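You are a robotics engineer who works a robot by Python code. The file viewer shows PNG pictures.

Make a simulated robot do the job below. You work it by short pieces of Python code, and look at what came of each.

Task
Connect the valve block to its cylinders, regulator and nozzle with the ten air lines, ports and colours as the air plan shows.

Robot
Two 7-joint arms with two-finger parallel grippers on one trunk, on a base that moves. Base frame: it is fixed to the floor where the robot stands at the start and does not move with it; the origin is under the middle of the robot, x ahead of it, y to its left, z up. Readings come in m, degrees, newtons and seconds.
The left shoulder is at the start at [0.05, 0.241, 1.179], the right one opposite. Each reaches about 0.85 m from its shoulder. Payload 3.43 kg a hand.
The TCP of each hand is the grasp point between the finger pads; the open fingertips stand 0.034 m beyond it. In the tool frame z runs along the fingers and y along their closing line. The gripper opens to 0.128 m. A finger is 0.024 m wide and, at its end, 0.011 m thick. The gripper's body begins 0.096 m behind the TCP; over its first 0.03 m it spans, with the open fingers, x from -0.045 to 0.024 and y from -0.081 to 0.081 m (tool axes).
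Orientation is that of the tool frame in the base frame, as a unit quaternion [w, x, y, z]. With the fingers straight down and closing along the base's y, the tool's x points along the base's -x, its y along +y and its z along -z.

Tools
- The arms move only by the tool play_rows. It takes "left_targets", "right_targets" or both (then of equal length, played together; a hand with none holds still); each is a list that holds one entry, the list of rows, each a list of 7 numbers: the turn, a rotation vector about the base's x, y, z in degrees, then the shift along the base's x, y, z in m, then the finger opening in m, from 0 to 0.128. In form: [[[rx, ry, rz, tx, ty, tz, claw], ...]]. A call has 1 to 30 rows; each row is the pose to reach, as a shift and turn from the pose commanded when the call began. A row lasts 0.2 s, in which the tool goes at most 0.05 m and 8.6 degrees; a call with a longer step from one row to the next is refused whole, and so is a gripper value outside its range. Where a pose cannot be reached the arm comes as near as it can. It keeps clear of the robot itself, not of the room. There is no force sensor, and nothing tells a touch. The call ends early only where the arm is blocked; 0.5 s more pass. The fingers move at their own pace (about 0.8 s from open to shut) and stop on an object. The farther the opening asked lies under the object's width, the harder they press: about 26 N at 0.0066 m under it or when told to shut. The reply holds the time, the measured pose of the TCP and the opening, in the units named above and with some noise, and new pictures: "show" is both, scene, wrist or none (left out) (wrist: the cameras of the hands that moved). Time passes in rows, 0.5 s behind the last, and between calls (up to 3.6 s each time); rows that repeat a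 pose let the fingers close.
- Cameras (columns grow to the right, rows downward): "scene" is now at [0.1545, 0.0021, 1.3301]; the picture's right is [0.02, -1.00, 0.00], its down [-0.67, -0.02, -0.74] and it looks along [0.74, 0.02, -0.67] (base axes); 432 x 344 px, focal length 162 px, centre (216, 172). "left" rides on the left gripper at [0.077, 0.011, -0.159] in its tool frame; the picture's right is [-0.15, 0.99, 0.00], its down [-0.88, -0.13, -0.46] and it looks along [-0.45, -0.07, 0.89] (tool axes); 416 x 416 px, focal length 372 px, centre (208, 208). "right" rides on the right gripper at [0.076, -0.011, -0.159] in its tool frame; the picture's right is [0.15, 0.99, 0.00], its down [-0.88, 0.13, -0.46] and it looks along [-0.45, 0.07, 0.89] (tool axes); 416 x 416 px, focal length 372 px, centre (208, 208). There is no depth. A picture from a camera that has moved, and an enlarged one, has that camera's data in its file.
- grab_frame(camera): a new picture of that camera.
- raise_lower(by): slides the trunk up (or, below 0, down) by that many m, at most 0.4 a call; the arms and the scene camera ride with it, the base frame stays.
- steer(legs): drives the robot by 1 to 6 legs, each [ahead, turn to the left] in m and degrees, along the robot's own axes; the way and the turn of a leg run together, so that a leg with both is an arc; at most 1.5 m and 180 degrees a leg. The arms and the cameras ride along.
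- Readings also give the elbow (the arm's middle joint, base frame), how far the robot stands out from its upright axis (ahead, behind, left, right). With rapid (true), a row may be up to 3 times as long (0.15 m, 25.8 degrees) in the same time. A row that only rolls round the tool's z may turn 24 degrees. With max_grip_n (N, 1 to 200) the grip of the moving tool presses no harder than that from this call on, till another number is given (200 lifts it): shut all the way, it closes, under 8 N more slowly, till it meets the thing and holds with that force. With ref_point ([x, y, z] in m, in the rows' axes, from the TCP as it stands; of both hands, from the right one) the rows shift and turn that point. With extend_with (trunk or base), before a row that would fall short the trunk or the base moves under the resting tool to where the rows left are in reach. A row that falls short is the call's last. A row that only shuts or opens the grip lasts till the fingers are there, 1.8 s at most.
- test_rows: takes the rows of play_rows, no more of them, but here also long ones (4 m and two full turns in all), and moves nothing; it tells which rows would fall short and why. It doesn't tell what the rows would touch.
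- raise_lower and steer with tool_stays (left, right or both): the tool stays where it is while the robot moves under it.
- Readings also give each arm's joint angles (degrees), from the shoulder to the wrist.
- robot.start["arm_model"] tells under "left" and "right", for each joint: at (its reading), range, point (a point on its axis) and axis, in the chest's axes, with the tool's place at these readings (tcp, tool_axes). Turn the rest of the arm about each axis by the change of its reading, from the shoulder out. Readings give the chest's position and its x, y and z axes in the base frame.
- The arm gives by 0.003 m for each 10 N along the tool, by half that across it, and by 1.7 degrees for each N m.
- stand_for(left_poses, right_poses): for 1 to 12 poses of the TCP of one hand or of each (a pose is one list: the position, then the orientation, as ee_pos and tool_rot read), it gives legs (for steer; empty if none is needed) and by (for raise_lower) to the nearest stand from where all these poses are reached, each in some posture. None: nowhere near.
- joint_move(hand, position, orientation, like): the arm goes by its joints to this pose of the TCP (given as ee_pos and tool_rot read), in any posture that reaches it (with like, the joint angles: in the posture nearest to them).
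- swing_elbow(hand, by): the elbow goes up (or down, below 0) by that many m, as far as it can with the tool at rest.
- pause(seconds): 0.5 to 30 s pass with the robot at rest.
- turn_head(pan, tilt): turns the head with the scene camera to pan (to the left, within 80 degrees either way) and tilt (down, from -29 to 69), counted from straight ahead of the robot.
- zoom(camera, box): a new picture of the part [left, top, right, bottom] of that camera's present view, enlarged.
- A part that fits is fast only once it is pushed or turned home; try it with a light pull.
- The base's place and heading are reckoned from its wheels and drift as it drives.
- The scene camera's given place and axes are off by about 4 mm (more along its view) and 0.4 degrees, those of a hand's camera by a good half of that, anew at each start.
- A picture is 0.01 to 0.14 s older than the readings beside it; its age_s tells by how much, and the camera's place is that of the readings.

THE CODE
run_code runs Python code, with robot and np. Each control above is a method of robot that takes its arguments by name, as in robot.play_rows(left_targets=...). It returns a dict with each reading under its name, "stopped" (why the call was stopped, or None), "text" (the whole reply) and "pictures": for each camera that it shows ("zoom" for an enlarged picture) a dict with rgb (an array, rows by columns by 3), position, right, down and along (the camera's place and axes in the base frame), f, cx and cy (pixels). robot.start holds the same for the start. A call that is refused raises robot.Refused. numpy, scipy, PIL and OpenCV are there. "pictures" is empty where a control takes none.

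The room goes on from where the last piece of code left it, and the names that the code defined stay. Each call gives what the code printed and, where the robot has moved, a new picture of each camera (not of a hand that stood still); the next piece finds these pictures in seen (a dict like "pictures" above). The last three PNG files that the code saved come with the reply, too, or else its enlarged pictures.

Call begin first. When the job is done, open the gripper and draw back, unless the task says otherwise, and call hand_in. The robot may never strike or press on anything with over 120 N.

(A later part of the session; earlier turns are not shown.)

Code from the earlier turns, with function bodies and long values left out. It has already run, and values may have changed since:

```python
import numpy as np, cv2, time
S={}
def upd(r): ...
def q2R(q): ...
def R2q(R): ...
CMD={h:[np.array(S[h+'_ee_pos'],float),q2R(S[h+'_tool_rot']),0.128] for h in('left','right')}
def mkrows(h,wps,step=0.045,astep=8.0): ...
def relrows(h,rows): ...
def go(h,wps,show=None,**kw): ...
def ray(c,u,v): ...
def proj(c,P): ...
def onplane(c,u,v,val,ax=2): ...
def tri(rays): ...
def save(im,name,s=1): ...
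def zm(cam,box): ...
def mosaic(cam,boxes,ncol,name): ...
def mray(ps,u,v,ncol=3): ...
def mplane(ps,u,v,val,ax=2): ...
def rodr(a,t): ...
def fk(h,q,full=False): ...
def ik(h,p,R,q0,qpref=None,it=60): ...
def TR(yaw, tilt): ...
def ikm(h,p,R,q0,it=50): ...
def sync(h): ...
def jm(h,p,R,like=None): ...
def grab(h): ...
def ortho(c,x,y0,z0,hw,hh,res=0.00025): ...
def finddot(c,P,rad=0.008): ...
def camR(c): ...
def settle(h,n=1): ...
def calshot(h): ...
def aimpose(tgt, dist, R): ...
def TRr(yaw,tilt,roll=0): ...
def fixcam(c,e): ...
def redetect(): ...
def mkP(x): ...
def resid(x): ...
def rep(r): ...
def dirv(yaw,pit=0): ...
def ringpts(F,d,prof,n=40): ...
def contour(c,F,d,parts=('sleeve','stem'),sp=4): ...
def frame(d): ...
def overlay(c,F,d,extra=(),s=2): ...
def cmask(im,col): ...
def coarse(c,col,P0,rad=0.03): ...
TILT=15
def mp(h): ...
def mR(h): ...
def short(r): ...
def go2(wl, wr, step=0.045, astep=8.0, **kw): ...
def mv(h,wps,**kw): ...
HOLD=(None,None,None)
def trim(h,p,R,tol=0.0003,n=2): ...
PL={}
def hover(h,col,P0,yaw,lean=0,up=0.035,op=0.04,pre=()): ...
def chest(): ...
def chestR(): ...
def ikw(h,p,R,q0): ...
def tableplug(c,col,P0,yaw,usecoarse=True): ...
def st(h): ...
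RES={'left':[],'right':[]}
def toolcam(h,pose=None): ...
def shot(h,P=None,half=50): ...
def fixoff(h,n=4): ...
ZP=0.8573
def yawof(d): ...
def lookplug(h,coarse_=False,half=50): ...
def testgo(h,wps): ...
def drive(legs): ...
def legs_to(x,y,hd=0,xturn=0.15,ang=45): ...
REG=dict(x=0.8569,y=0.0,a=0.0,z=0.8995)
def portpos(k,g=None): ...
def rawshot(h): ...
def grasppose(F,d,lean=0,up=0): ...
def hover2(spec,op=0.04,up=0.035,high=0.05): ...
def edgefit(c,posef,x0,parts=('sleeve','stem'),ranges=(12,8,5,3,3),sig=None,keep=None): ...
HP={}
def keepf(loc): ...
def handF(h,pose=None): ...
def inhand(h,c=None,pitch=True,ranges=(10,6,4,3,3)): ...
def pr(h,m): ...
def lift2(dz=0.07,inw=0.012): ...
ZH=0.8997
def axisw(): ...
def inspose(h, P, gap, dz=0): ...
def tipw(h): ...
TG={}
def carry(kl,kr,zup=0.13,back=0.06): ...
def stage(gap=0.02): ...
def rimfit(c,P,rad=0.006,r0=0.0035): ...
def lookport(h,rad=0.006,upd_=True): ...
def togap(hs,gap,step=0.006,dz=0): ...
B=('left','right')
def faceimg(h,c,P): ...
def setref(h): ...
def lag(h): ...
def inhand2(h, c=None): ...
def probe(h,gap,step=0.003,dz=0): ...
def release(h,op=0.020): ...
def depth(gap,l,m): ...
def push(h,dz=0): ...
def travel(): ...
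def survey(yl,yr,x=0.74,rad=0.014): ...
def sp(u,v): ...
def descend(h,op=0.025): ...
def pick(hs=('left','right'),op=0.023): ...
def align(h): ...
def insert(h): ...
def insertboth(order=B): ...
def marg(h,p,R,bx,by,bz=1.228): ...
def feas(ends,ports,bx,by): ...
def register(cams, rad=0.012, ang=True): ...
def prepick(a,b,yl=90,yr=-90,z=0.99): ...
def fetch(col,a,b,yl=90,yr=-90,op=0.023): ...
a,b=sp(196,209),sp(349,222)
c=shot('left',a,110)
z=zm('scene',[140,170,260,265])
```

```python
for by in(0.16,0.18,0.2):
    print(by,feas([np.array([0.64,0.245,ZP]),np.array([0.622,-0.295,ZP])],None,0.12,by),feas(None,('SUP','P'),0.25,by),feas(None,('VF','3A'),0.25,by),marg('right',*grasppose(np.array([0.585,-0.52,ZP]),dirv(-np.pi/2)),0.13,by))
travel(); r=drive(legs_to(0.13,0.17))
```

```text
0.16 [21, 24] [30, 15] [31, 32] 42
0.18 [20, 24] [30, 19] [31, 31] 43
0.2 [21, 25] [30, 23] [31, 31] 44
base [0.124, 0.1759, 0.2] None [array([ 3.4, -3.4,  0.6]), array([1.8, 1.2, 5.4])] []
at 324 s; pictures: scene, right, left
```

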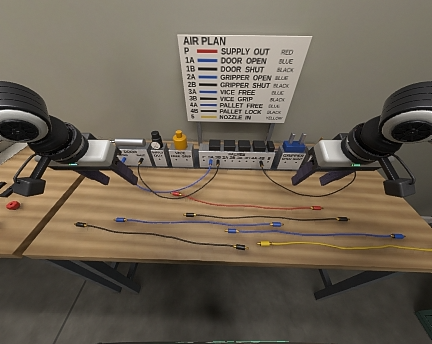

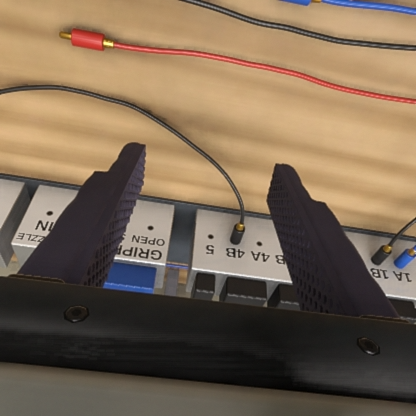

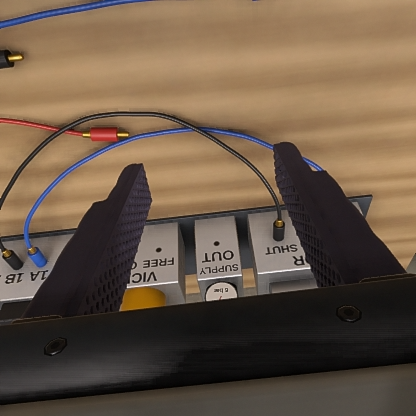

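```python
for h in B: shot(h); fixoff(h)
def take1(h,col,P,yaw,op=0.023):
    d=dirv(np.radians(yaw)); p,R=grasppose(np.array([P[0],P[1],ZP])+0.0135*d,d,0,0.09); mv(h,[(p,R,0.035)])
    im=hover2({h:(col,P,yaw,0)},op=0.03,high=0.025)
    if PL[h]['q']<0.75 or np.linalg.norm((PL[h]['F']-0.0135*PL[h]['d']-P)[:2])>0.025:
        save(im,'a.png'); raise RuntimeError('plug not found well')
    return pick((h,),op)[0]
def slide(h,dv,yaw=None):
    p,R=CMD[h][:2]; dv=np.array([dv[0],dv[1],0]); R2=R if yaw is None else TR(yaw,TILT)
    mv(h,[(p+[0,0,0.006],None,None,0.006),(p+dv+[0,0,0.006],R2,None,0.015),(p+dv+[0,0,0.0008],None,None,0.006),HOLD,(None,None,0.024),(p+dv+[0,0,0.03],None,None,0.015),(p+dv+[0,0,0.09],None,None)])
k3r=sp(343,218); rr=sp(317,208); print(k3r,rr)
i1=take1('right','k',k3r,-90); slide('right',[0.005,-0.22])
i2=take1('right','r',rr,-90); slide('right',[-0.005,-0.09],-90)
save(np.hstack([i1,i2]),'a.png')
z=zm('scene',[120,170,240,265]); save(z['rgb'],'b.png',2)
```

```text
[ 0.5733 -0.2732  0.8573] [ 0.6137 -0.1988  0.8573]
right [ 0.5721 -0.2884  0.8573] -90.9 q 0.91 [78.3, 66.2, -90.4, 99.4, 71.2, -88.7, 125.4] [ 0.3 -0.3 -0.   1.6  2.8 -1.4]
right F in tool [-15.4  -0.1  34.6] q 0.83 res [-0.8 -0.   0.9  0.3 -3.7  2. ]
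width [0.0139]
right in hand F [-15.7   0.4  34.7] d [-0.966  0.008  0.259] q 0.86 ds 0.3 dl -0.3 yaw -0.5 pit 0.0
right [ 0.6159 -0.2148  0.8573] -91.0 q 1.0 [79.6, 52.7, -90.0, 93.8, 71.7, -92.3, 132.6] [-0.1  0.5  0.8 -3.6 -5.  -1.2]
right F in tool [-15.4   0.2  34.6] q 0.92 res [ 0.9 -1.1  1.3  5.8  5.  -1.1]
width [0.0136]
right in hand F [-15.4   0.2  34.6] d [-0.966 -0.003  0.259] q 0.94 ds -0.1 dl -0.3 yaw 0.2 pit 0.0
at 348 s; pictures: scene, right, a.png, b.png
```

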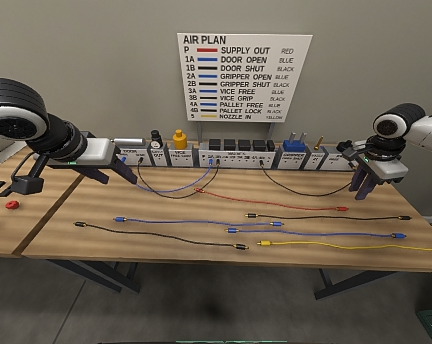

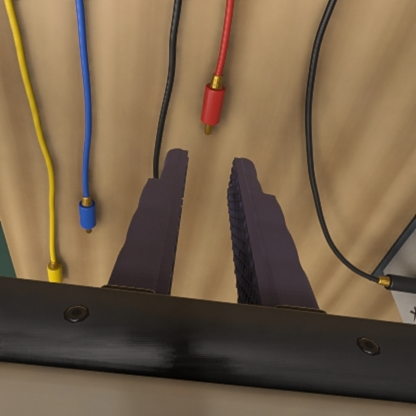

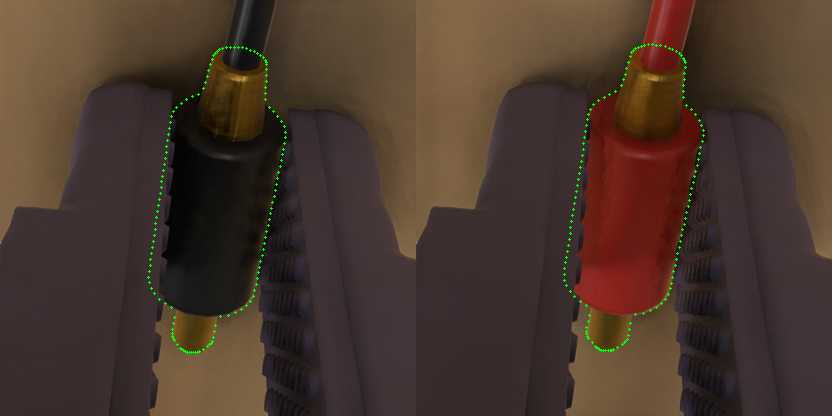

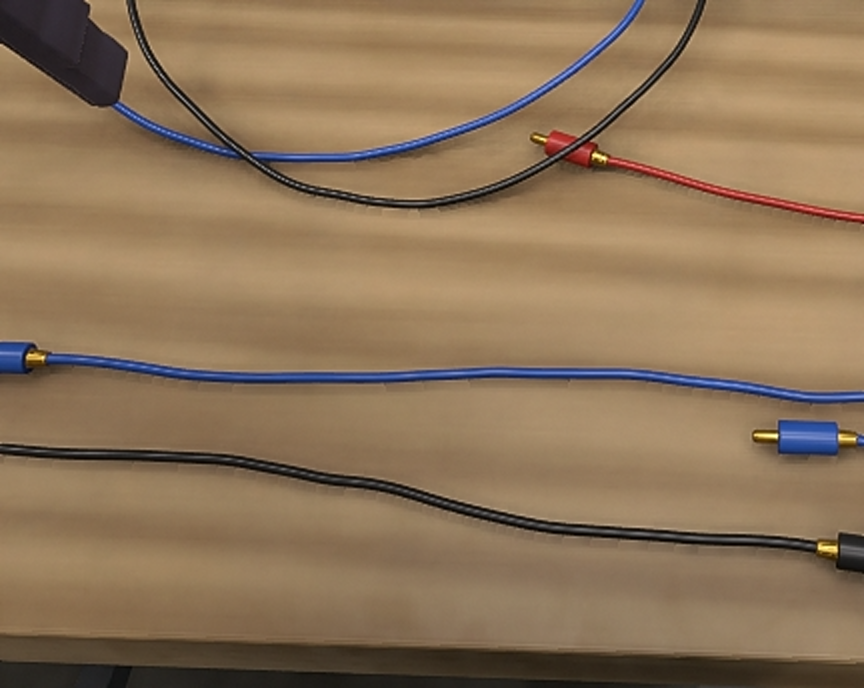

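```python
rr=sp(341,209)
i2=take1('right','r',rr,-90); slide('right',[0.01,-0.05],-78)
z=zm('scene',[160,160,260,240]); save(z['rgb'],'b.png',2); print({k:v for k,v in z.items() if k!='rgb'})
```

```text
right [ 0.6122 -0.3052  0.8573] -90.4 q 1.0 [79.0, 61.5, -89.9, 89.6, 71.9, -87.8, 120.1] [ 1.7 -0.5  0.4  4.   1.   2.9]
right F in tool [-14.7  -0.4  34.4] q 0.9 res [ 0.  -0.2 -0.4  2.4  1.6 -1.3]
width [0.014]
right in hand F [-15.1   0.3  34.5] d [-0.966  0.005  0.259] q 0.92 ds 0.4 dl -0.2 yaw -0.3 pit 0.0
{'position': array([0.2777, 0.1742, 1.3766]), 'right': array([ 0.0087, -1.    ,  0.    ]), 'down': array([-0.7063, -0.0061, -0.7079]), 'along': array([ 0.7079,  0.0062, -0.7063]), 'f': 697.9, 'cx': 241.8, 'cy': 51.6, 'age_s': 0.018}
at 356 s; pictures: scene, right, b.png
```

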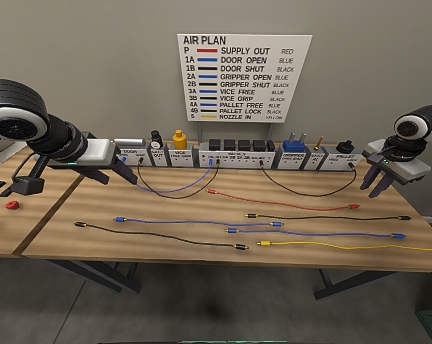

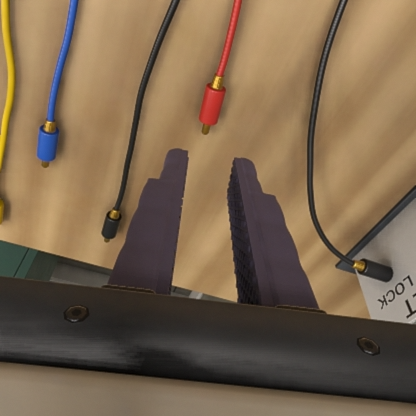

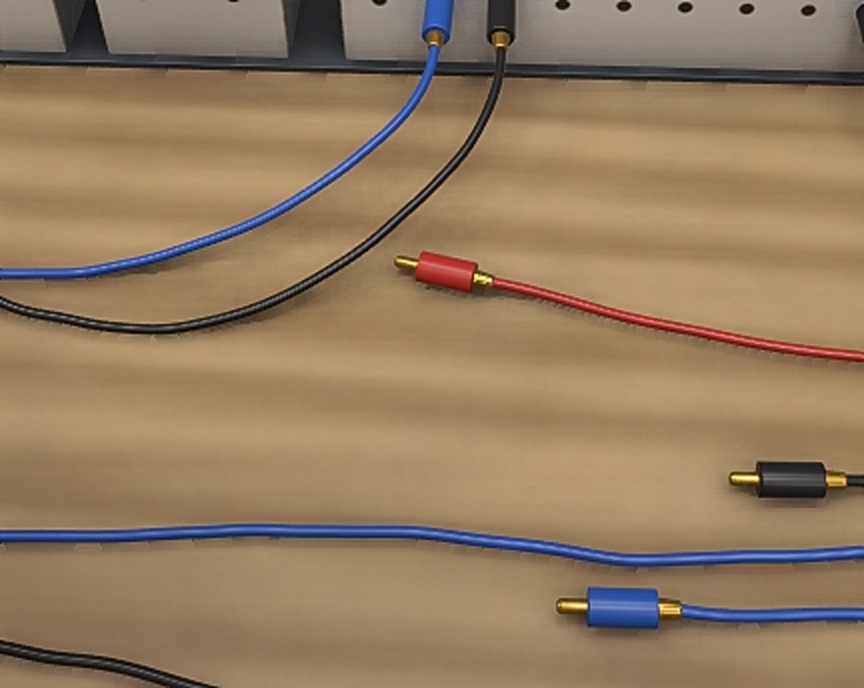

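```python
def zp(z,u,v,s=2): return onplane(z,u/s,v/s,ZP)
def carry_drive(kl,kr,bx,zup=0.12,back=0.06):
    dx=bx-S['robot x, y, heading'][0]; REG['x']-=dx
    try: carry(kl,kr,zup,back)
    finally: REG['x']+=dx
    drive([[dx,0]]); go2([HOLD],[HOLD])
    for h in B: shot(h); fixoff(h)
    register([rawshot('left'),rawshot('right')],0.012)
    for h,k in(('left',kl),('right',kr)): TG[h]=dict(k=k,P=portpos(k)); TG[h]['P'][2]=ZH
def stage(gap=0.018):
    W={}
    for h in B:
        p,R=inspose(h,TG[h]['P'],gap+0.004,0.06); p2,_=inspose(h,TG[h]['P'],gap); W[h]=[(p,R,None,0.025),(p2+[0,0,0.008],R,None,0.02),(p2,R,None,0.008),HOLD]
    go2(W['left'],W['right'])
a=zp(z,446,271); t=zp(z,397,262); ya=yawof(t-a); b=sp(353,206); print(a,ya,b)
fetch('r',a,b,ya,-79)
carry_drive('SUP','P',0.245)
```

```text
[0.6863 0.1955 0.8573] 77.48805499158381 [ 0.6224 -0.3357  0.8573]
left [0.6905 0.2057 0.8573] 75.4 q 1.0 [80.2, -10.3, -88.8, 42.5, 69.7, -94.6, 130.2] [-1.9 -0.5  3.1  1.5 -1.2 -2.2]
right [ 0.6269 -0.3562  0.8573] -82.3 q 1.0 [79.1, 65.3, -90.4, 85.0, 71.3, -82.2, 101.7] [-0.8  0.5 -0.6 -2.8  1.2  1.9]
left F in tool [-14.8  -0.2  34.5] q 0.97 res [ 1.1  0.7  0.7 -6.2  1.8  2.6]
right F in tool [-16.   -0.4  34.8] q 0.95 res [-0.6  0.3 -0.1  3.5 -1.4  0.4]
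width [0.0134, 0.0136]
left in hand F [-15.   -0.1  34.5] d [-0.966 -0.006  0.259] q 0.97 ds 0.1 dl -0.0 yaw 0.4 pit 0.0
right in hand F [-15.4   0.1  34.6] d [-0.966 -0.01   0.259] q 0.90 ds -0.6 dl -0.2 yaw 0.6 pit 0.0
left in hand F [-15.   -0.1  34.4] d [-0.967 -0.007  0.253] q 0.98 ds 0.0 dl 0.0 yaw 0.0 pit -0.3
right in hand F [-15.5   0.1  34.7] d [-0.966 -0.007  0.259] q 0.98 ds 0.1 dl -0.0 yaw -0.2 pit 0.0
base [0.2455, 0.1754, 0.2] None [array([0.8, 1.4, 1.7]), array([-1.3,  2. , -0.7])] []
REG {'x': 0.8288, 'y': -0.0193, 'a': -0.0199, 'z': 0.8995} ['VF', 'VG', 'P', 'SUP', 'VF', 'VG', '2A', '2B', '3A'] rms 0.63
at 377 s; pictures: scene, right, left, a.png
```

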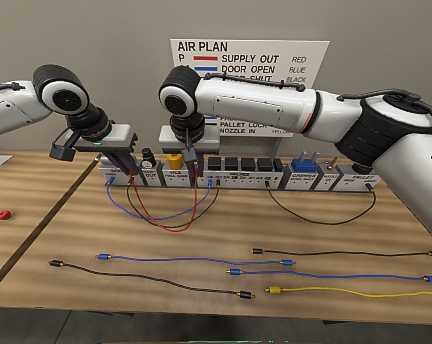

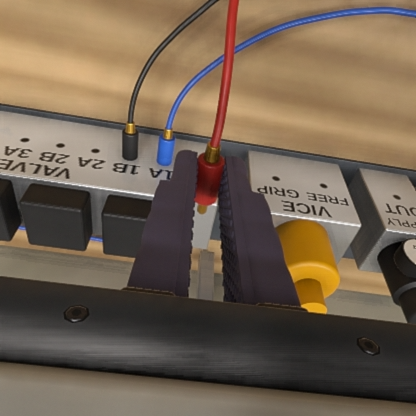

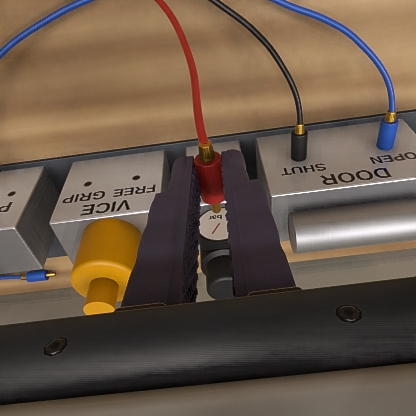

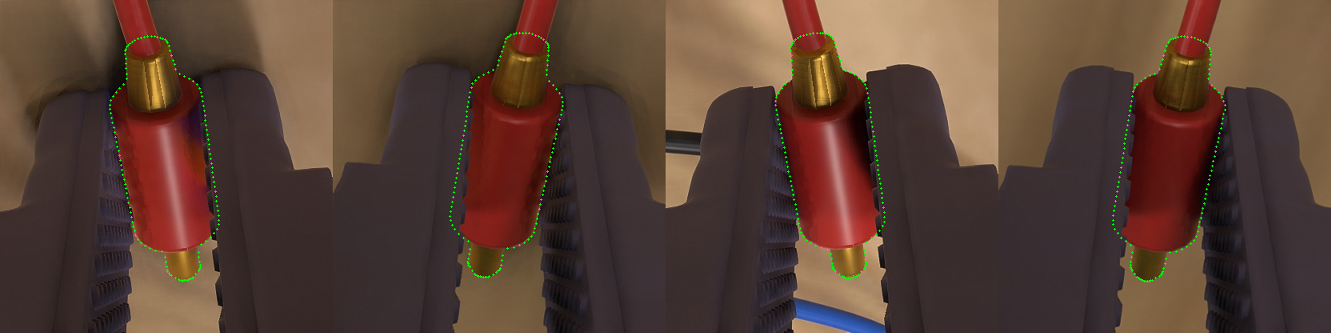

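```python
stage()
save(np.hstack([lookport(h) for h in B]),'b.png',0.8)
```

```text
left SUP moved [ 1.2 -0.9] r 3.54 n 47 | port-tip [19.2 -1.2  0. ] res [ 0.6 -0.5 -0.1  3.2  1.1  4.3] | q 1.00 ds 0.0 dl -0.0 yaw -0.6 pit 0.3
right P moved [ 3.4 -0. ] r 3.50 n 33 | port-tip [21.4 -0.4  0. ] res [-0.6  0.6 -2.9 -1.1 -0.8 -3.1] | q 0.96 ds 0.2 dl 0.1 yaw -0.3 pit 0.8
at 379 s; pictures: scene, right, left, b.png
```

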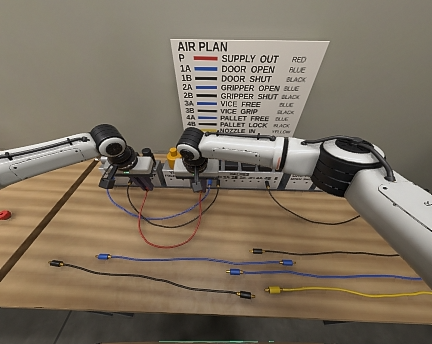

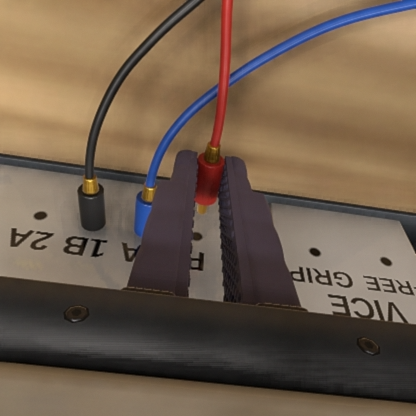

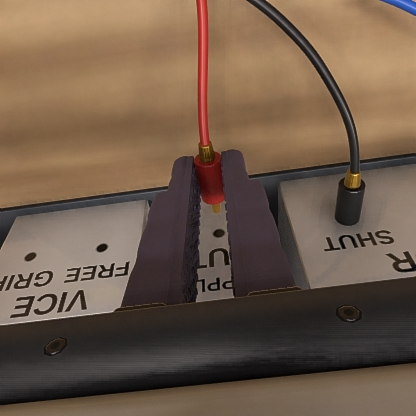

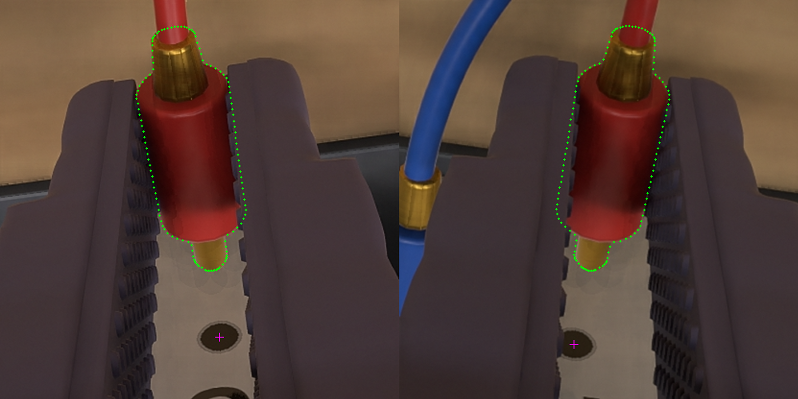

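```python
def align(h):
    Ps=[]; RES[h]=[]
    lookport(h); togap([h],0.017); shot(h); RES[h]=[RES[h][0],RES[h][-1]]; e=fixoff(h,2); lookport(h,0.007); RES[h]=RES[h][:2]
    for gap in(0.014,0.011):
        togap([h],gap); im=lookport(h)
        if TG[h]['ok']: Ps.append(TG[h]['P'].copy())
    assert Ps,'port not seen'
    m=TG[h]['m']; assert m['q']>0.7 and abs(m['pit'])<3 and abs(m['ds'])<0.001 and abs(m['dl'])<0.0007,'plug moved in the fingers'
    zr=np.mean(RES[h],0)[2]
    setref(h); TG[h]['P']=0.6*Ps[-1]+0.4*Ps[0]
    TG[h]['dz']=float(np.clip(0.6*HP[h].get('zoff',0)-0.8*zr,-0.001,0.001)); print('off',np.round(e[:3]*1000,1),'dz',round(TG[h]['dz']*1000,2))
    return cv2.resize(im,(416,416))
insertboth()
```

```text
left SUP moved [-0.  0.] r 3.57 n 48 | port-tip [19.2 -1.2  0. ] res [ 0.6 -0.5 -0.1  3.2  1.1  4.3] | q 1.00 ds 0.0 dl -0.0 yaw -0.6 pit 0.3
left SUP moved [0.5 0.3] r 3.54 n 44 | port-tip [17.5  0.2  0.1] res [-0.6  0.6 -0.1  0.1  0.1 -1.1] | q 1.00 ds 0.0 dl -0.0 yaw -0.6 pit 0.3
left SUP moved [0.  0.4] r 3.55 n 45 | port-tip [14.   0.2  0. ] res [ 0.9  1.8 -0.7 -7.6 -0.2 -7.8] | q 1.00 ds 0.0 dl -0.1 yaw -0.6 pit 0.3
left SUP moved [-0.2  0. ] r 3.56 n 48 | port-tip [10.8 -0.2  0. ] res [ 0.3  1.5 -1.  -5.9  0.5 -7.1] | q 1.00 ds 0.1 dl 0.0 yaw -0.4 pit 0.2
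off [ 0.  -0.4 -0. ] dz 0.43
left gap -5.0 lag [-2.  -1.1] q 0.52 res [-1.6  1.1  0.  -5.7  4.5 -6.5] | q 1.00 ds 0.2 dl 0.0 depth 3.1 [0.2451, 0.1739, 1.2322] [1.0, 0.0073, 0.0005]
left gap -12.0 lag [-4.7 -3.2] q 0.59 res [-4.3  1.1  1.1 -6.1 12.8 -5.6] | q 1.00 ds 0.2 dl 0.0 depth 7.4 [0.243, 0.1744, 1.2329] [1.0, 0.0074, 0.0014]
left gap -16.0 lag [-4.3 -3. ] q 0.58 res [-3.6  1.4  0.8 -5.9 11.8 -4.8] | q 1.00 ds -0.1 dl -0.1 depth 11.5 [0.2434, 0.1744, 1.2328] [1.0, 0.0071, 0.0011]
left gap -18.0 lag [-5.9 -3.5] q 0.56 res [-4.3  1.3  0.7 -7.9 13.5 -6.1] | q 1.00 ds -0.1 dl -0.1 depth 11.9 [0.2426, 0.1742, 1.2328] [1.0, 0.0073, 0.0019]
left gap -8.7 lag [2.9 1.6] q 0.52 res [ 1.6  2.2 -1.1 -9.4 -5.2 -7.7] | q 1.00 ds -0.1 dl -0.1 depth 11.5 [0.2463, 0.1734, 1.233] [1.0, 0.0069, -0.0003]
left SUP HOME
right P moved [-0.8 -0. ] r 3.55 n 34 | port-tip [20.6 -0.4  0. ] res [-0.3  0.6 -2.2 -1.1 -1.3 -3.2] | q 0.89 ds 0.1 dl 0.1 yaw -0.5 pit 0.8
right P moved [-2.5  0. ] r 3.54 n 32 | port-tip [15.3 -0.8  1.9] res [-0.4 -0.3  0.3  0.3 -0.6 -0.2] | q 0.93 ds 0.1 dl 0.1 yaw -0.5 pit 0.9
right P moved [ 0.3 -0.2] r 3.50 n 33 | port-tip [14.3 -0.5  0. ] res [ 0.6 -0.6 -1.6  0.6 -2.2  5.2] | q 0.87 ds 0.1 dl 0.2 yaw -0.5 pit 0.9
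right P moved [ 0.6 -0.3] r 3.48 n 36 | port-tip [11.6 -0.6  0. ] res [ 0.2  0.  -0.8  1.3  0.6  5.8] | q 0.87 ds 0.0 dl 0.2 yaw -0.5 pit 0.8
off [-0.8  0.6 -2. ] dz 0.6
right gap -5.0 lag [-1.5 -0.5] q 0.56 res [-1.7 -0.9 -0.1 -2.4  2.   4.6] | q 0.96 ds -0.1 dl 0.0 depth 3.5 [0.2446, 0.174, 1.2281] [1.0, 0.0071, 0.0004]
right gap -12.0 lag [-4.3 -2.7] q 0.64 res [-3.9 -0.2  0.7 -1.7 10.9  4.5] | q 0.92 ds -0.2 dl -0.0 depth 7.5 [0.2456, 0.1735, 1.2277] [1.0, 0.0071, 0.0011]
right gap -16.0 lag [-3.5 -2.5] q 0.63 res [-2.7  0.1  1.1 -2.8 11.3  5.3] | q 1.00 ds -0.3 dl 0.1 depth 12.2 [0.2456, 0.1735, 1.2277] [1.0, 0.0072, 0.0012]
right gap -18.0 lag [-5.5 -3.2] q 0.60 res [-4.8  0.7  1.5 -3.1 13.7  1.3] | q 0.96 ds -0.4 dl 0.1 depth 12.2 [0.2445, 0.1742, 1.2292] [1.0, 0.0071, 0.0018]
right gap -9.0 lag [3.1 0.6] q 0.41 res [ 2.1 -0.7 -0.3  0.1 -7.   2.1] | q 1.00 ds -0.3 dl 0.1 depth 11.7 [0.246, 0.1738, 1.2275] [1.0, 0.0072, -0.0004]
right P HOME
at 399 s; pictures: scene, right, left, a.png
```

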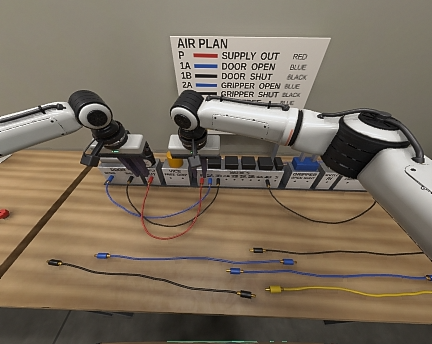

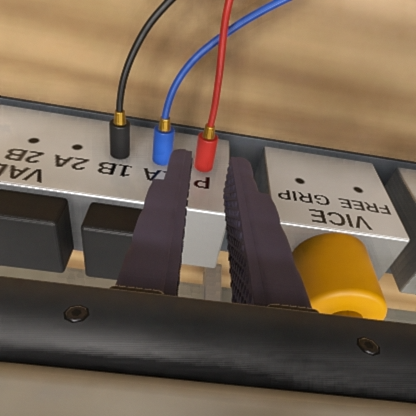

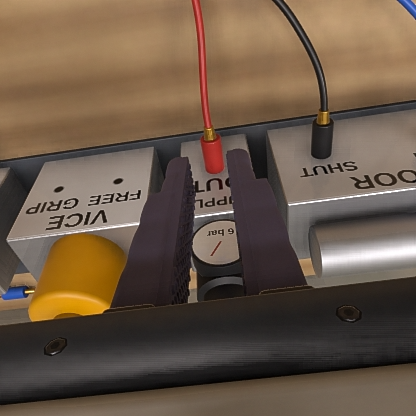

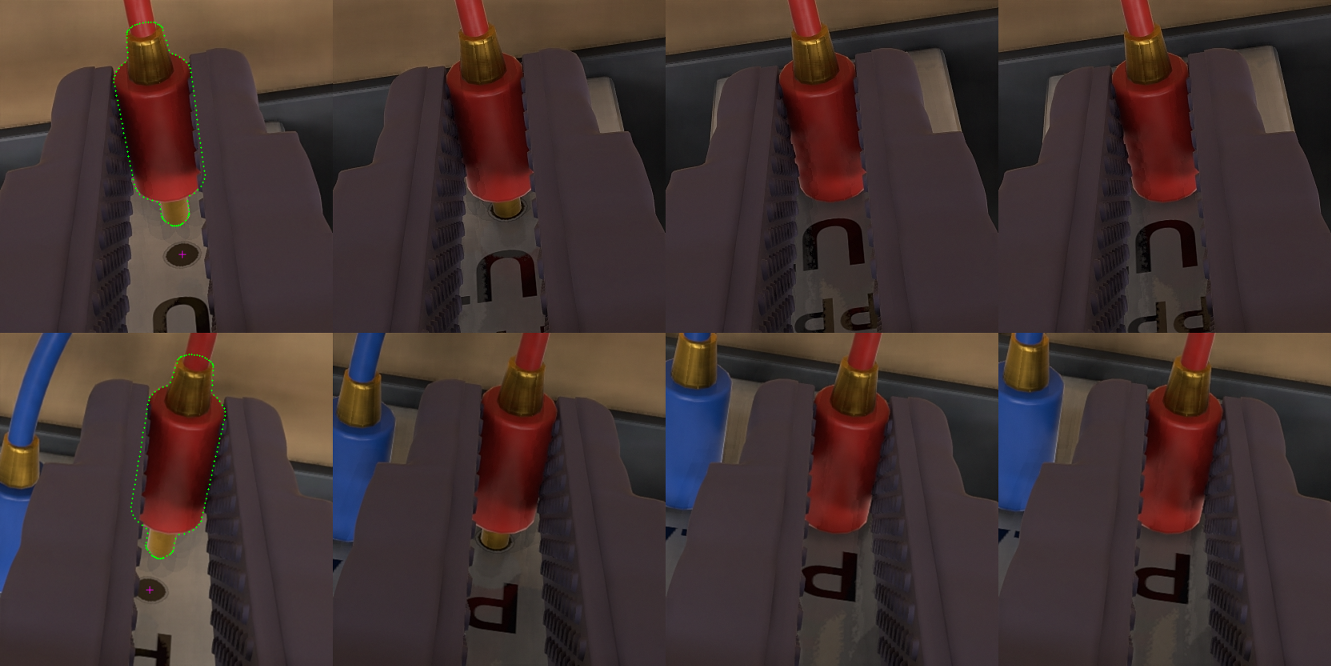

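```python
LN={'b2':[sp(103,256),sp(288,262)],'k4':[sp(55,263),sp(246,294)]}; print(LN)
for n,pp in [('b2',('VF','3A')),('k4',('VG','3B'))]:
    for by in(0.175,0.28): print(n,by,[(bx,feas(LN[n],pp,bx,by)) for bx in(-0.05,0.0,0.05,0.1,0.2)])
```

```text
{'b2': [array([0.5593, 0.5105, 0.8573]), array([ 0.5478, -0.0314,  0.8573])], 'k4': [array([0.5394, 0.639 , 0.8573]), array([0.4721, 0.0989, 0.8573])]}
b2 0.175 [(-0.05, [24, 22, -99, -99]), (0.0, [24, 23, -99, -99]), (0.05, [23, 23, -99, -99]), (0.1, [21, 14, -99, -99]), (0.2, [18, -99, 32, 32])]
b2 0.28 [(-0.05, [22, 24, -99, -99]), (0.0, [23, 23, -99, -99]), (0.05, [23, 23, -99, -99]), (0.1, [19, 21, -99, 16]), (0.2, [3, 15, 32, 31])]
k4 0.175 [(-0.05, [26, 21, -99, -99]), (0.0, [25, 11, -99, -99]), (0.05, [23, 2, -99, -99]), (0.1, [22, -99, -99, -99]), (0.2, [20, -99, 32, 32])]
k4 0.28 [(-0.05, [24, 23, -99, -99]), (0.0, [23, 16, -99, -99]), (0.05, [22, 8, -99, -99]), (0.1, [21, -99, -99, 19]), (0.2, [14, -99, 29, 31])]
at 399 s; pictures: none, as the robot has not moved
```

```python
def backto(bx):
    travel(); x0,_,h0=S['robot x, y, heading']; drive(([[0,-h0]] if abs(h0)>1.5 else [])+[[bx-x0,0]]); go2([HOLD],[HOLD])
    for h in B: shot(h); fixoff(h)
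backto(0.06)
fetch('b',*LN['b2'])
carry_drive('VF','3A',0.23); stage()
save(np.hstack([lookport(h) for h in B]),'b.png',0.8)
```

```text
base [0.065, 0.1744, 0.3] None [array([-4.3, -0.7, -1. ]), array([-2.7, -0.8, -0.6])] []
left [0.5606 0.5222 0.8573] 88.8 q 1.0 [78.5, 46.4, -88.4, 91.2, 71.2, -94.3, 135.2] [ 0.4 -1.4 -0.7  3.8  1.2 -0. ]
right [ 0.5487 -0.0496  0.8573] -91.3 q 0.99 [79.4, 29.6, -90.0, 90.5, 73.6, -98.1, 151.2] [ 0.3  1.  -0.6 -0.1  1.7  1.7]
left F in tool [-15.    0.7  34.5] q 0.97 res [ 0.6  0.8  0.3 -4.9  1.5  2. ]
right F in tool [-13.   -0.4  34. ] q 0.84 res [-0.3  1.1  3.3  0.6  3.9  1.1]
width [0.0137, 0.0137]
left in hand F [-15.    0.1  34.5] d [-0.966  0.003  0.259] q 0.98 ds -0.0 dl -0.1 yaw -0.2 pit 0.0
right in hand F [-13.4   0.   34.1] d [-0.966 -0.001  0.259] q 0.91 ds 0.5 dl -0.0 yaw 0.1 pit 0.0
left in hand F [-15.    0.1  34.4] d [-0.967  0.004  0.253] q 1.00 ds -0.0 dl -0.0 yaw -0.0 pit -0.3
right in hand F [-14.    0.1  34.8] d [-0.957  0.002  0.289] q 0.86 ds 0.7 dl 0.0 yaw -0.2 pit 1.8
base [0.2301, 0.1715, 0.4] None [array([ 2.8,  2.5, -0.3]), array([ 1.1,  2.8, -1.2])] []
REG {'x': 0.8297, 'y': -0.0206, 'a': -0.022, 'z': 0.8995} ['2A', '3B', '4A', '5'] rms 0.25
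left VF moved [1.5 0.4] r 3.54 n 43 | port-tip [19.5 -0.   0. ] res [-0.7 -0.7 -1.5 -0.1 -0.1  1. ] | q 1.00 ds -0.1 dl -0.0 yaw -0.2 pit 0.2
right 3A moved [0.8 0.1] r 3.52 n 35 | port-tip [18.8 -0.3  0. ] res [ 0.3  0.2 -1.3  4.   1.6 -2.6] | q 0.87 ds 0.8 dl 0.1 yaw 0.2 pit 2.4
at 425 s; pictures: scene, right, left, a.png, b.png
```

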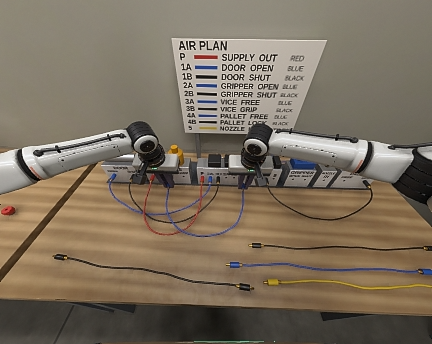

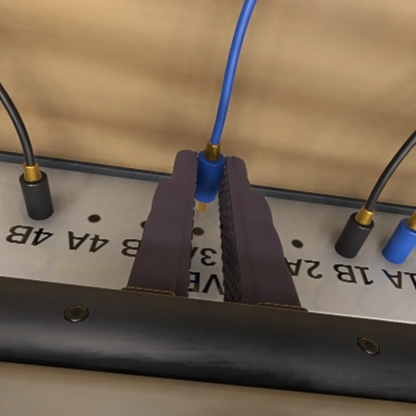

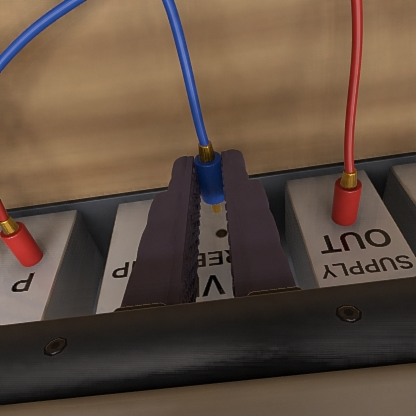

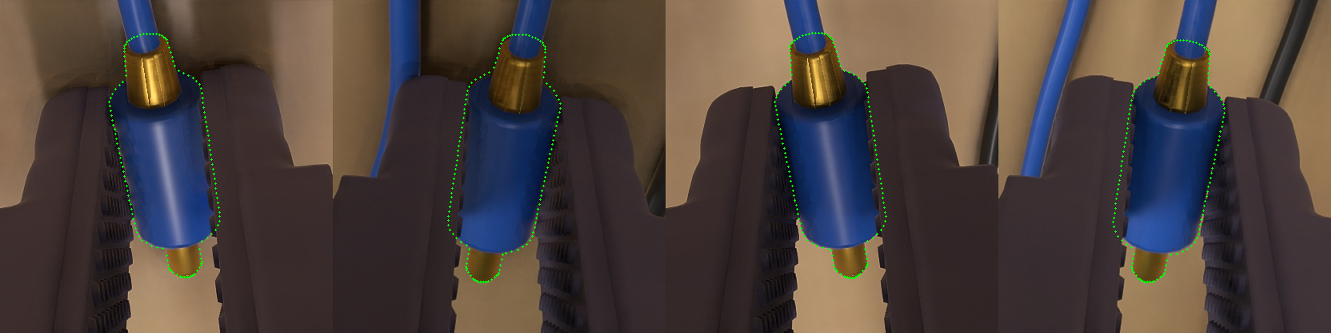

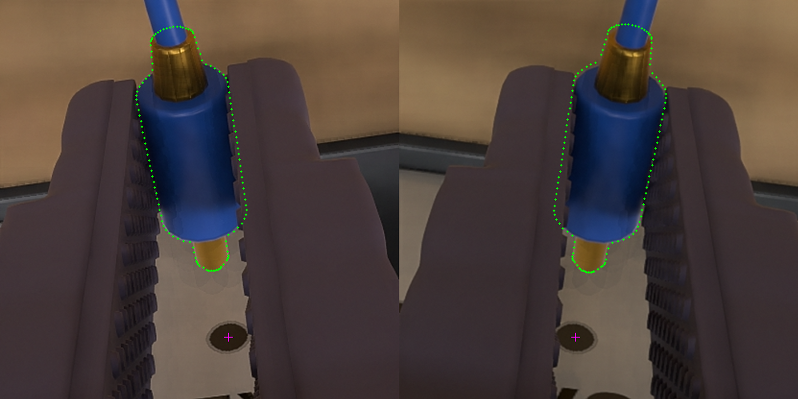

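```python
def inhand3(h):
    F0,d0=handF(h); c=shot(h,F0-0.012*d0,40); fr=frame(d0); C0=F0-0.0155*d0; v=C0-c['position']; v/=np.linalg.norm(v)
    out=[]
    for pitch in(False,True):
        def pf(x):
            d=d0+x[2]*fr[1]+(x[4]*fr[2] if pitch else 0); d=d/np.linalg.norm(d); return C0+x[0]*fr[0]+x[1]*fr[1]+x[3]*v+0.0155*d,d
        x,q=edgefit(c,pf,[0,0,0,0,0],parts=('sleeve','stem','fer'),ranges=(10,6,4,3,3,3),sig=[0.01,0.01,0.05,0.02,0.05],keep=lambda l:keepf(l)&(l[:,0]>-0.0352))
        F,d=pf(x); p,R=CMD[h][:2]; print(h,pitch,np.round(x*1000,1),round(q,2),'F tool',np.round(R.inv().apply(F-p)*1000,1),'dz',round((F-F0)[2]*1000,1)); out.append((R.inv().apply(F-p),R.inv().apply(d)))
    return out,overlay(c,F,d,s=1.3)
print(HP)
o1,i1=inhand3('left');o2,i2=inhand3('right'); save(np.hstack([i1,i2]),'a.png')
```

```text
{'left': {'F': array([-0.015 ,  0.0001,  0.0345]), 'd': array([-0.9659,  0.0032,  0.2588]), 'zoff': np.float64(0.0007273696331111523)}, 'right': {'F': array([-0.0134,  0.    ,  0.0341]), 'd': array([-0.9659, -0.0015,  0.2588]), 'zoff': np.float64(0.0017448696331110874)}}
left False [ 0.   0.  -2.9  0.9  0. ] 0.96 F tool [-15.3   0.1  35.4] dz -0.7
left True [ -0.2   0.   -5.3   4.3 -34.8] 1.0 F tool [-16.6  -0.   37.9] dz -2.9
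right False [0.5 0.  3.2 4.8 0. ] 0.93 F tool [-15.7   0.2  38.7] dz -3.9
right True [  0.3   0.    5.3   8.6 -39.6] 0.99 F tool [-17.    0.4  41.6] dz -6.3
at 425 s; pictures: a.png
```

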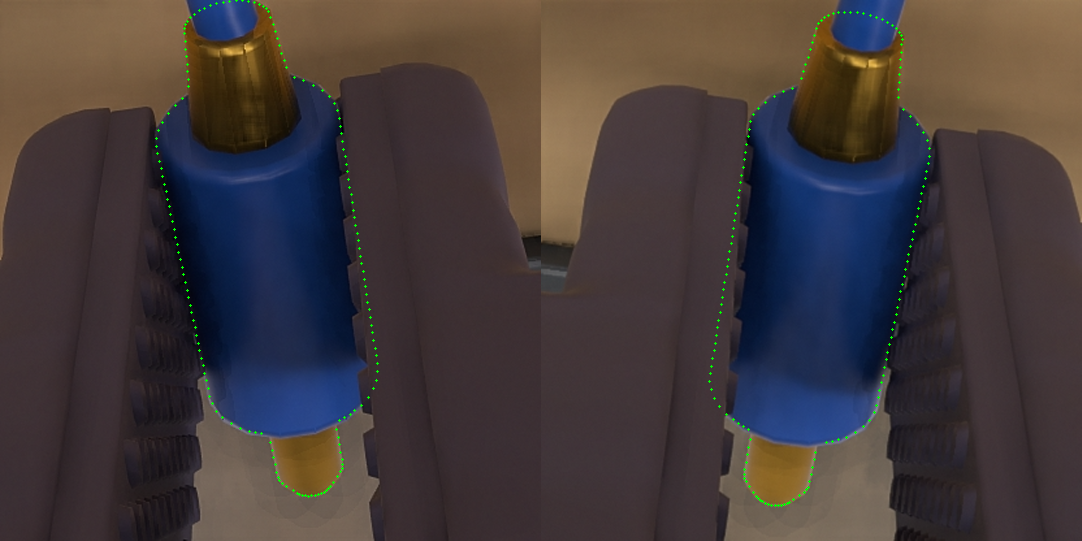

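```python
HP['right']['F']=np.array([-0.0155,0.0002,0.0383]); HP['right']['zoff']=0
togap(['right'],0.02)
insertboth()
```

```text
left VF moved [ 0.1 -0. ] r 3.56 n 44 | port-tip [19.6 -0.1  0. ] res [-0.8 -0.6 -1.4  0.   0.   1.3] | q 1.00 ds -0.0 dl -0.0 yaw -0.2 pit 0.3
left VF moved [-0.6 -0.2] r 3.56 n 48 | port-tip [16.3 -0.4  0.8] res [ 0.9  0.5  0.6 -0.4  0.9  0.4] | q 1.00 ds 0.0 dl -0.0 yaw -0.1 pit 0.2
left VF moved [ 1. -0.] r 3.54 n 44 | port-tip [15.  -0.3  0. ] res [-0.7 -0.3 -1.2 -0.8  0.7  2.2] | q 1.00 ds 0.0 dl -0.0 yaw -0.1 pit 0.2
left VF moved [ 0.1 -0.3] r 3.56 n 47 | port-tip [11.1 -0.6  0. ] res [-1.1 -0.8 -0.9 -0.5  2.4  4.4] | q 0.98 ds 0.0 dl -0.0 yaw -0.1 pit 0.2
off [ 0.1 -0.2 -0.7] dz 0.87
left gap -5.0 lag [-1.5  1. ] q 0.72 res [-2.3  0.5  0.5  1.1  6.6  3.3] | q 1.00 ds 0.1 dl 0.0 depth 3.6 [0.2286, 0.1744, 1.2316] [1.0, 0.0057, 0.0006]
left gap -12.0 lag [-4.4  2.8] q 0.64 res [-4.4 -0.1  0.8  4.3 14.1  3.2] | q 1.00 ds 0.0 dl -0.0 depth 7.6 [0.2285, 0.1746, 1.2315] [1.0, 0.0058, 0.0013]
left gap -16.0 lag [-4.1  2.7] q 0.65 res [-4.5 -0.1  0.3  3.  13.4  3.1] | q 1.00 ds -0.2 dl -0.2 depth 11.7 [0.2284, 0.1746, 1.2315] [1.0, 0.0056, 0.0015]
left gap -18.0 lag [-5.8  3.8] q 0.64 res [-6.5 -0.3  0.9  4.  17.3  0.2] | q 1.00 ds -0.2 dl -0.2 depth 12.0 [0.2281, 0.1746, 1.2315] [1.0, 0.0057, 0.0018]
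left gap -8.8 lag [ 2.6 -0.9] q 0.79 res [ 0.8 -0.4 -1.5  1.7 -2.7  2. ] | q 1.00 ds -0.2 dl -0.1 depth 11.2 [0.2303, 0.1735, 1.2327] [1.0, 0.0055, -0.0005]
left VF HOME
right 3A moved [-0.6 -0.1] r 3.55 n 34 | port-tip [19.4 -0.5  0. ] res [ 0.6  0.8 -1.2  4.3  1.8 -3.7] | q 0.94 ds -0.0 dl -0.0 yaw 0.1 pit 0.2
right 3A moved [-0.   0.8] r 3.52 n 35 | port-tip [16.8 -0.5  0.7] res [-0.5  0.1  0.4 -0.2  0.5  0. ] | q 0.96 ds -0.0 dl 0.0 yaw 0.2 pit 0.1
right 3A moved [-0.3  0.2] r 3.52 n 38 | port-tip [13.7 -0.1  0. ] res [ 0.3 -1.3  0.7 -4.6  1.8  5.1] | q 1.00 ds -0.0 dl 0.0 yaw 0.3 pit 0.0
right 3A moved [1.4 0.4] r 3.49 n 40 | port-tip [12.4  0.1  0. ] res [-0.4 -0.3  0.2 -4.8  1.3  4.2] | q 0.96 ds 0.0 dl 0.0 yaw 0.3 pit 0.1
off [ 0.3  0.9 -0.6] dz -0.19
right gap -5.0 lag [-0.8  0.2] q 0.78 res [-0.5 -1.  -0.4 -2.   6.5  5.6] | q 1.00 ds 0.1 dl -0.1 depth 4.3 [0.2294, 0.1742, 1.2314] [1.0, 0.0055, 0.0003]
right gap -12.0 lag [-4.2  3.1] q 0.49 res [-3.7 -0.2  0.7 -5.2 11.2  4.4] | q 1.00 ds 0.0 dl -0.1 depth 7.8 [0.2277, 0.1742, 1.2292] [1.0, 0.0055, 0.001]
right gap -16.0 lag [-3.9  3.1] q 0.46 res [-3.3 -0.9  0.3 -5.4 10.8  3.6] | q 0.96 ds -0.2 dl 0.1 depth 12.0 [0.2279, 0.1741, 1.2292] [1.0, 0.0056, 0.0009]
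right gap -18.0 lag [-5.2  3.6] q 0.49 res [-4.8 -0.1  0.7 -7.5 12.4  3.1] | q 1.00 ds -0.3 dl 0.1 depth 12.5 [0.2275, 0.1741, 1.2292] [1.0, 0.0055, 0.0013]
right gap -8.9 lag [ 3.9 -2.6] q 0.44 res [ 2.9 -0.4 -0.9 -3.9 -5.9  3.6] | q 1.00 ds -0.2 dl 0.0 depth 12.5 [0.2312, 0.1739, 1.2306] [1.0, 0.0057, -0.0009]
right 3A HOME
at 444 s; pictures: scene, right, left, a.png
```

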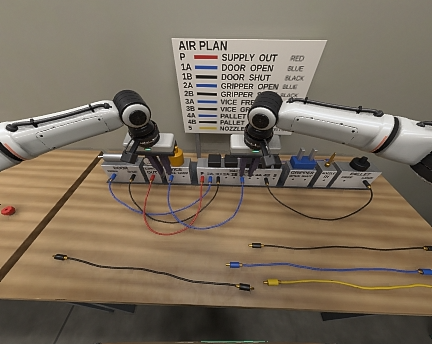

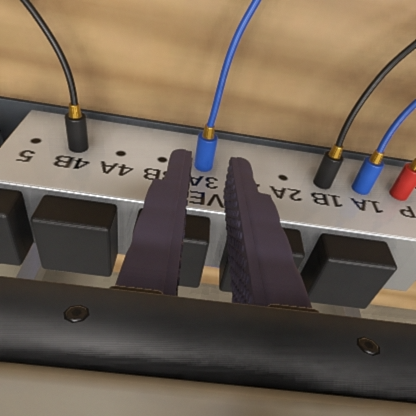

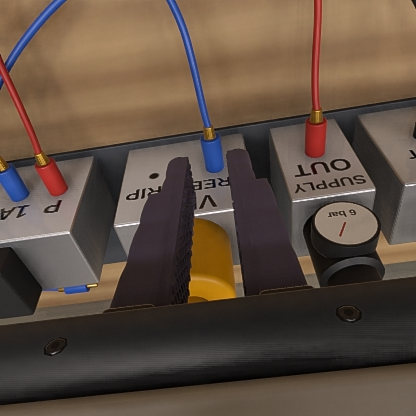

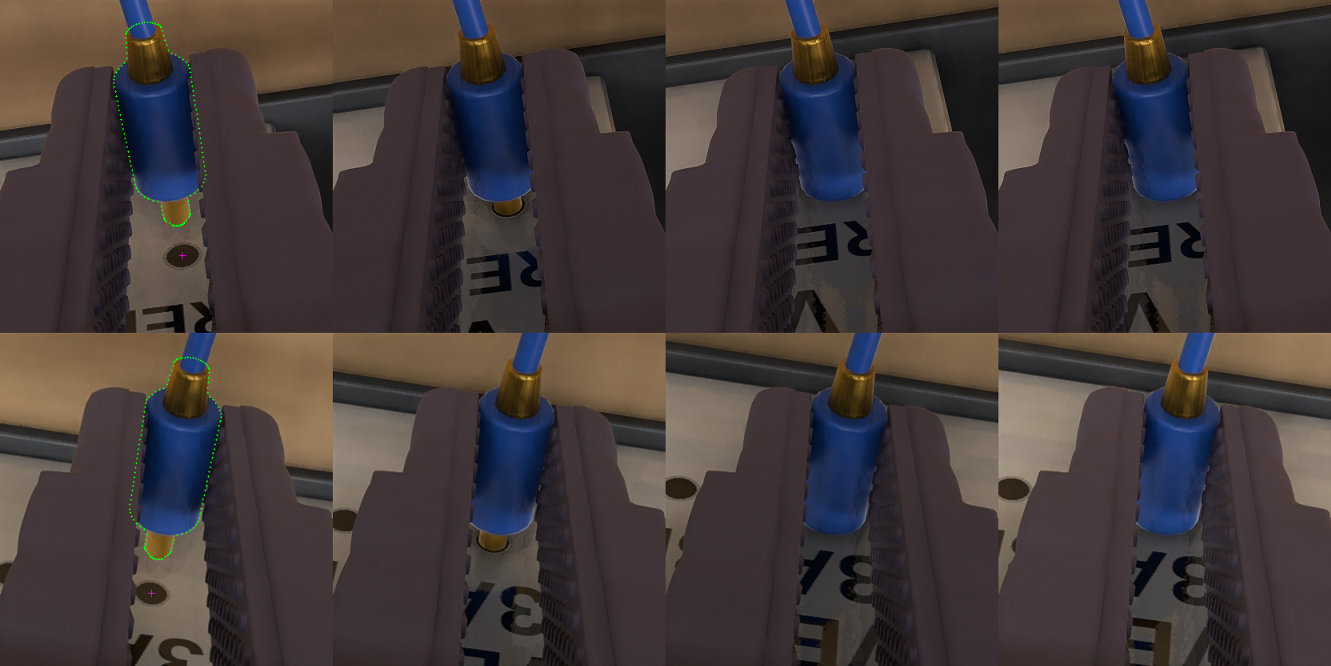

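```python
_descend=descend
def descend(h,op=0.025):
    im=_descend(h,op)
    if RES[h][-1][2]>0.0022:
        mv(h,[(CMD[h][0]+[0,0,0.0005],None,None),(CMD[h][0],None,None),HOLD]); shot(h); print('again',np.round(RES[h][-1]*1000,1))
        if RES[h][-1][2]>0.0018: save(im,'a.png'); raise RuntimeError('finger stands on something')
    return im
a,b=sp(61,257),sp(245,286); ya=yawof(sp(53,255.3)-a); yb=yawof(sp(254,287.5)-b); print(a,b,ya,yb)
backto(-0.045)
fetch('k',a,b,ya,yb)
carry_drive('VG','3B',0.225); stage()
save(np.hstack([lookport(h) for h in B]),'b.png',0.8)
```

```text
[0.5425 0.6389 0.8573] [0.4743 0.0982 0.8573] 80.52649621015111 -97.62150404269424
base [-0.0459, 0.1739, 0.7] None [array([-3.3, -0.7,  1. ]), array([-1.2,  0.1,  1.5])] []
left [0.5424 0.6488 0.8573] 82.7 q 0.99 [78.9, 43.7, -84.6, 58.3, 69.2, -85.1, 96.2] [ 0.9  0.6 -2.1  2.6 -3.6 -2.7]
right [0.4687 0.0802 0.8573] -97.3 q 0.99 [82.4, 2.9, -92.8, 60.3, 78.9, -97.4, 155.9] [ 1.9  0.2 -1.2 -2.1  0.9 -1.4]
left F in tool [-15.5  -0.1  34.7] q 0.97 res [-1.  -0.6 -0.5  3.  -3.1  4.4]
right F in tool [-19.8  -0.1  35.8] q 0.72 res [-0.6  0.5  0.4 -2.   0.3  1.4]
width [0.0135, 0.0135]
left in hand F [-15.6  -0.   34.7] d [-0.966 -0.004  0.259] q 0.98 ds 0.1 dl -0.1 yaw 0.2 pit 0.0
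right in hand F [-15.6   0.2  34.7] d [-0.966 -0.001  0.259] q 0.98 ds -4.4 dl -0.3 yaw 0.1 pit 0.0
left in hand F [-15.6  -0.   34.6] d [-0.967 -0.004  0.255] q 1.00 ds -0.0 dl 0.0 yaw -0.0 pit -0.2
right in hand F [-15.8   0.2  34.9] d [-0.963 -0.001  0.269] q 1.00 ds 0.3 dl 0.0 yaw 0.0 pit 0.6
base [0.2209, 0.1755, 0.2] None [array([-0.4, -1.8,  1.7]), array([-0.3,  1.2,  0.2])] []
REG {'x': 0.8291, 'y': -0.0246, 'a': -0.0247, 'z': 0.8995} ['2A', '2B', '2A', '2B', '4A', '5', 'GO'] rms 0.43
left VG moved [-0.9  0.5] r 3.58 n 43 | port-tip [17.1  0.   0. ] res [ 1.  -1.  -1.1  0.4 -4.   1.6] | q 0.98 ds 0.0 dl -0.0 yaw -0.6 pit 0.5
right 3B moved [1.5 0.3] r 3.53 n 37 | port-tip [19.5 -0.1  0. ] res [ 0.2  0.1 -3.   4.1  4.4 -1.7] | q 0.83 ds 0.2 dl 0.1 yaw 0.1 pit 0.8
at 471 s; pictures: scene, right, left, a.png, b.png
```

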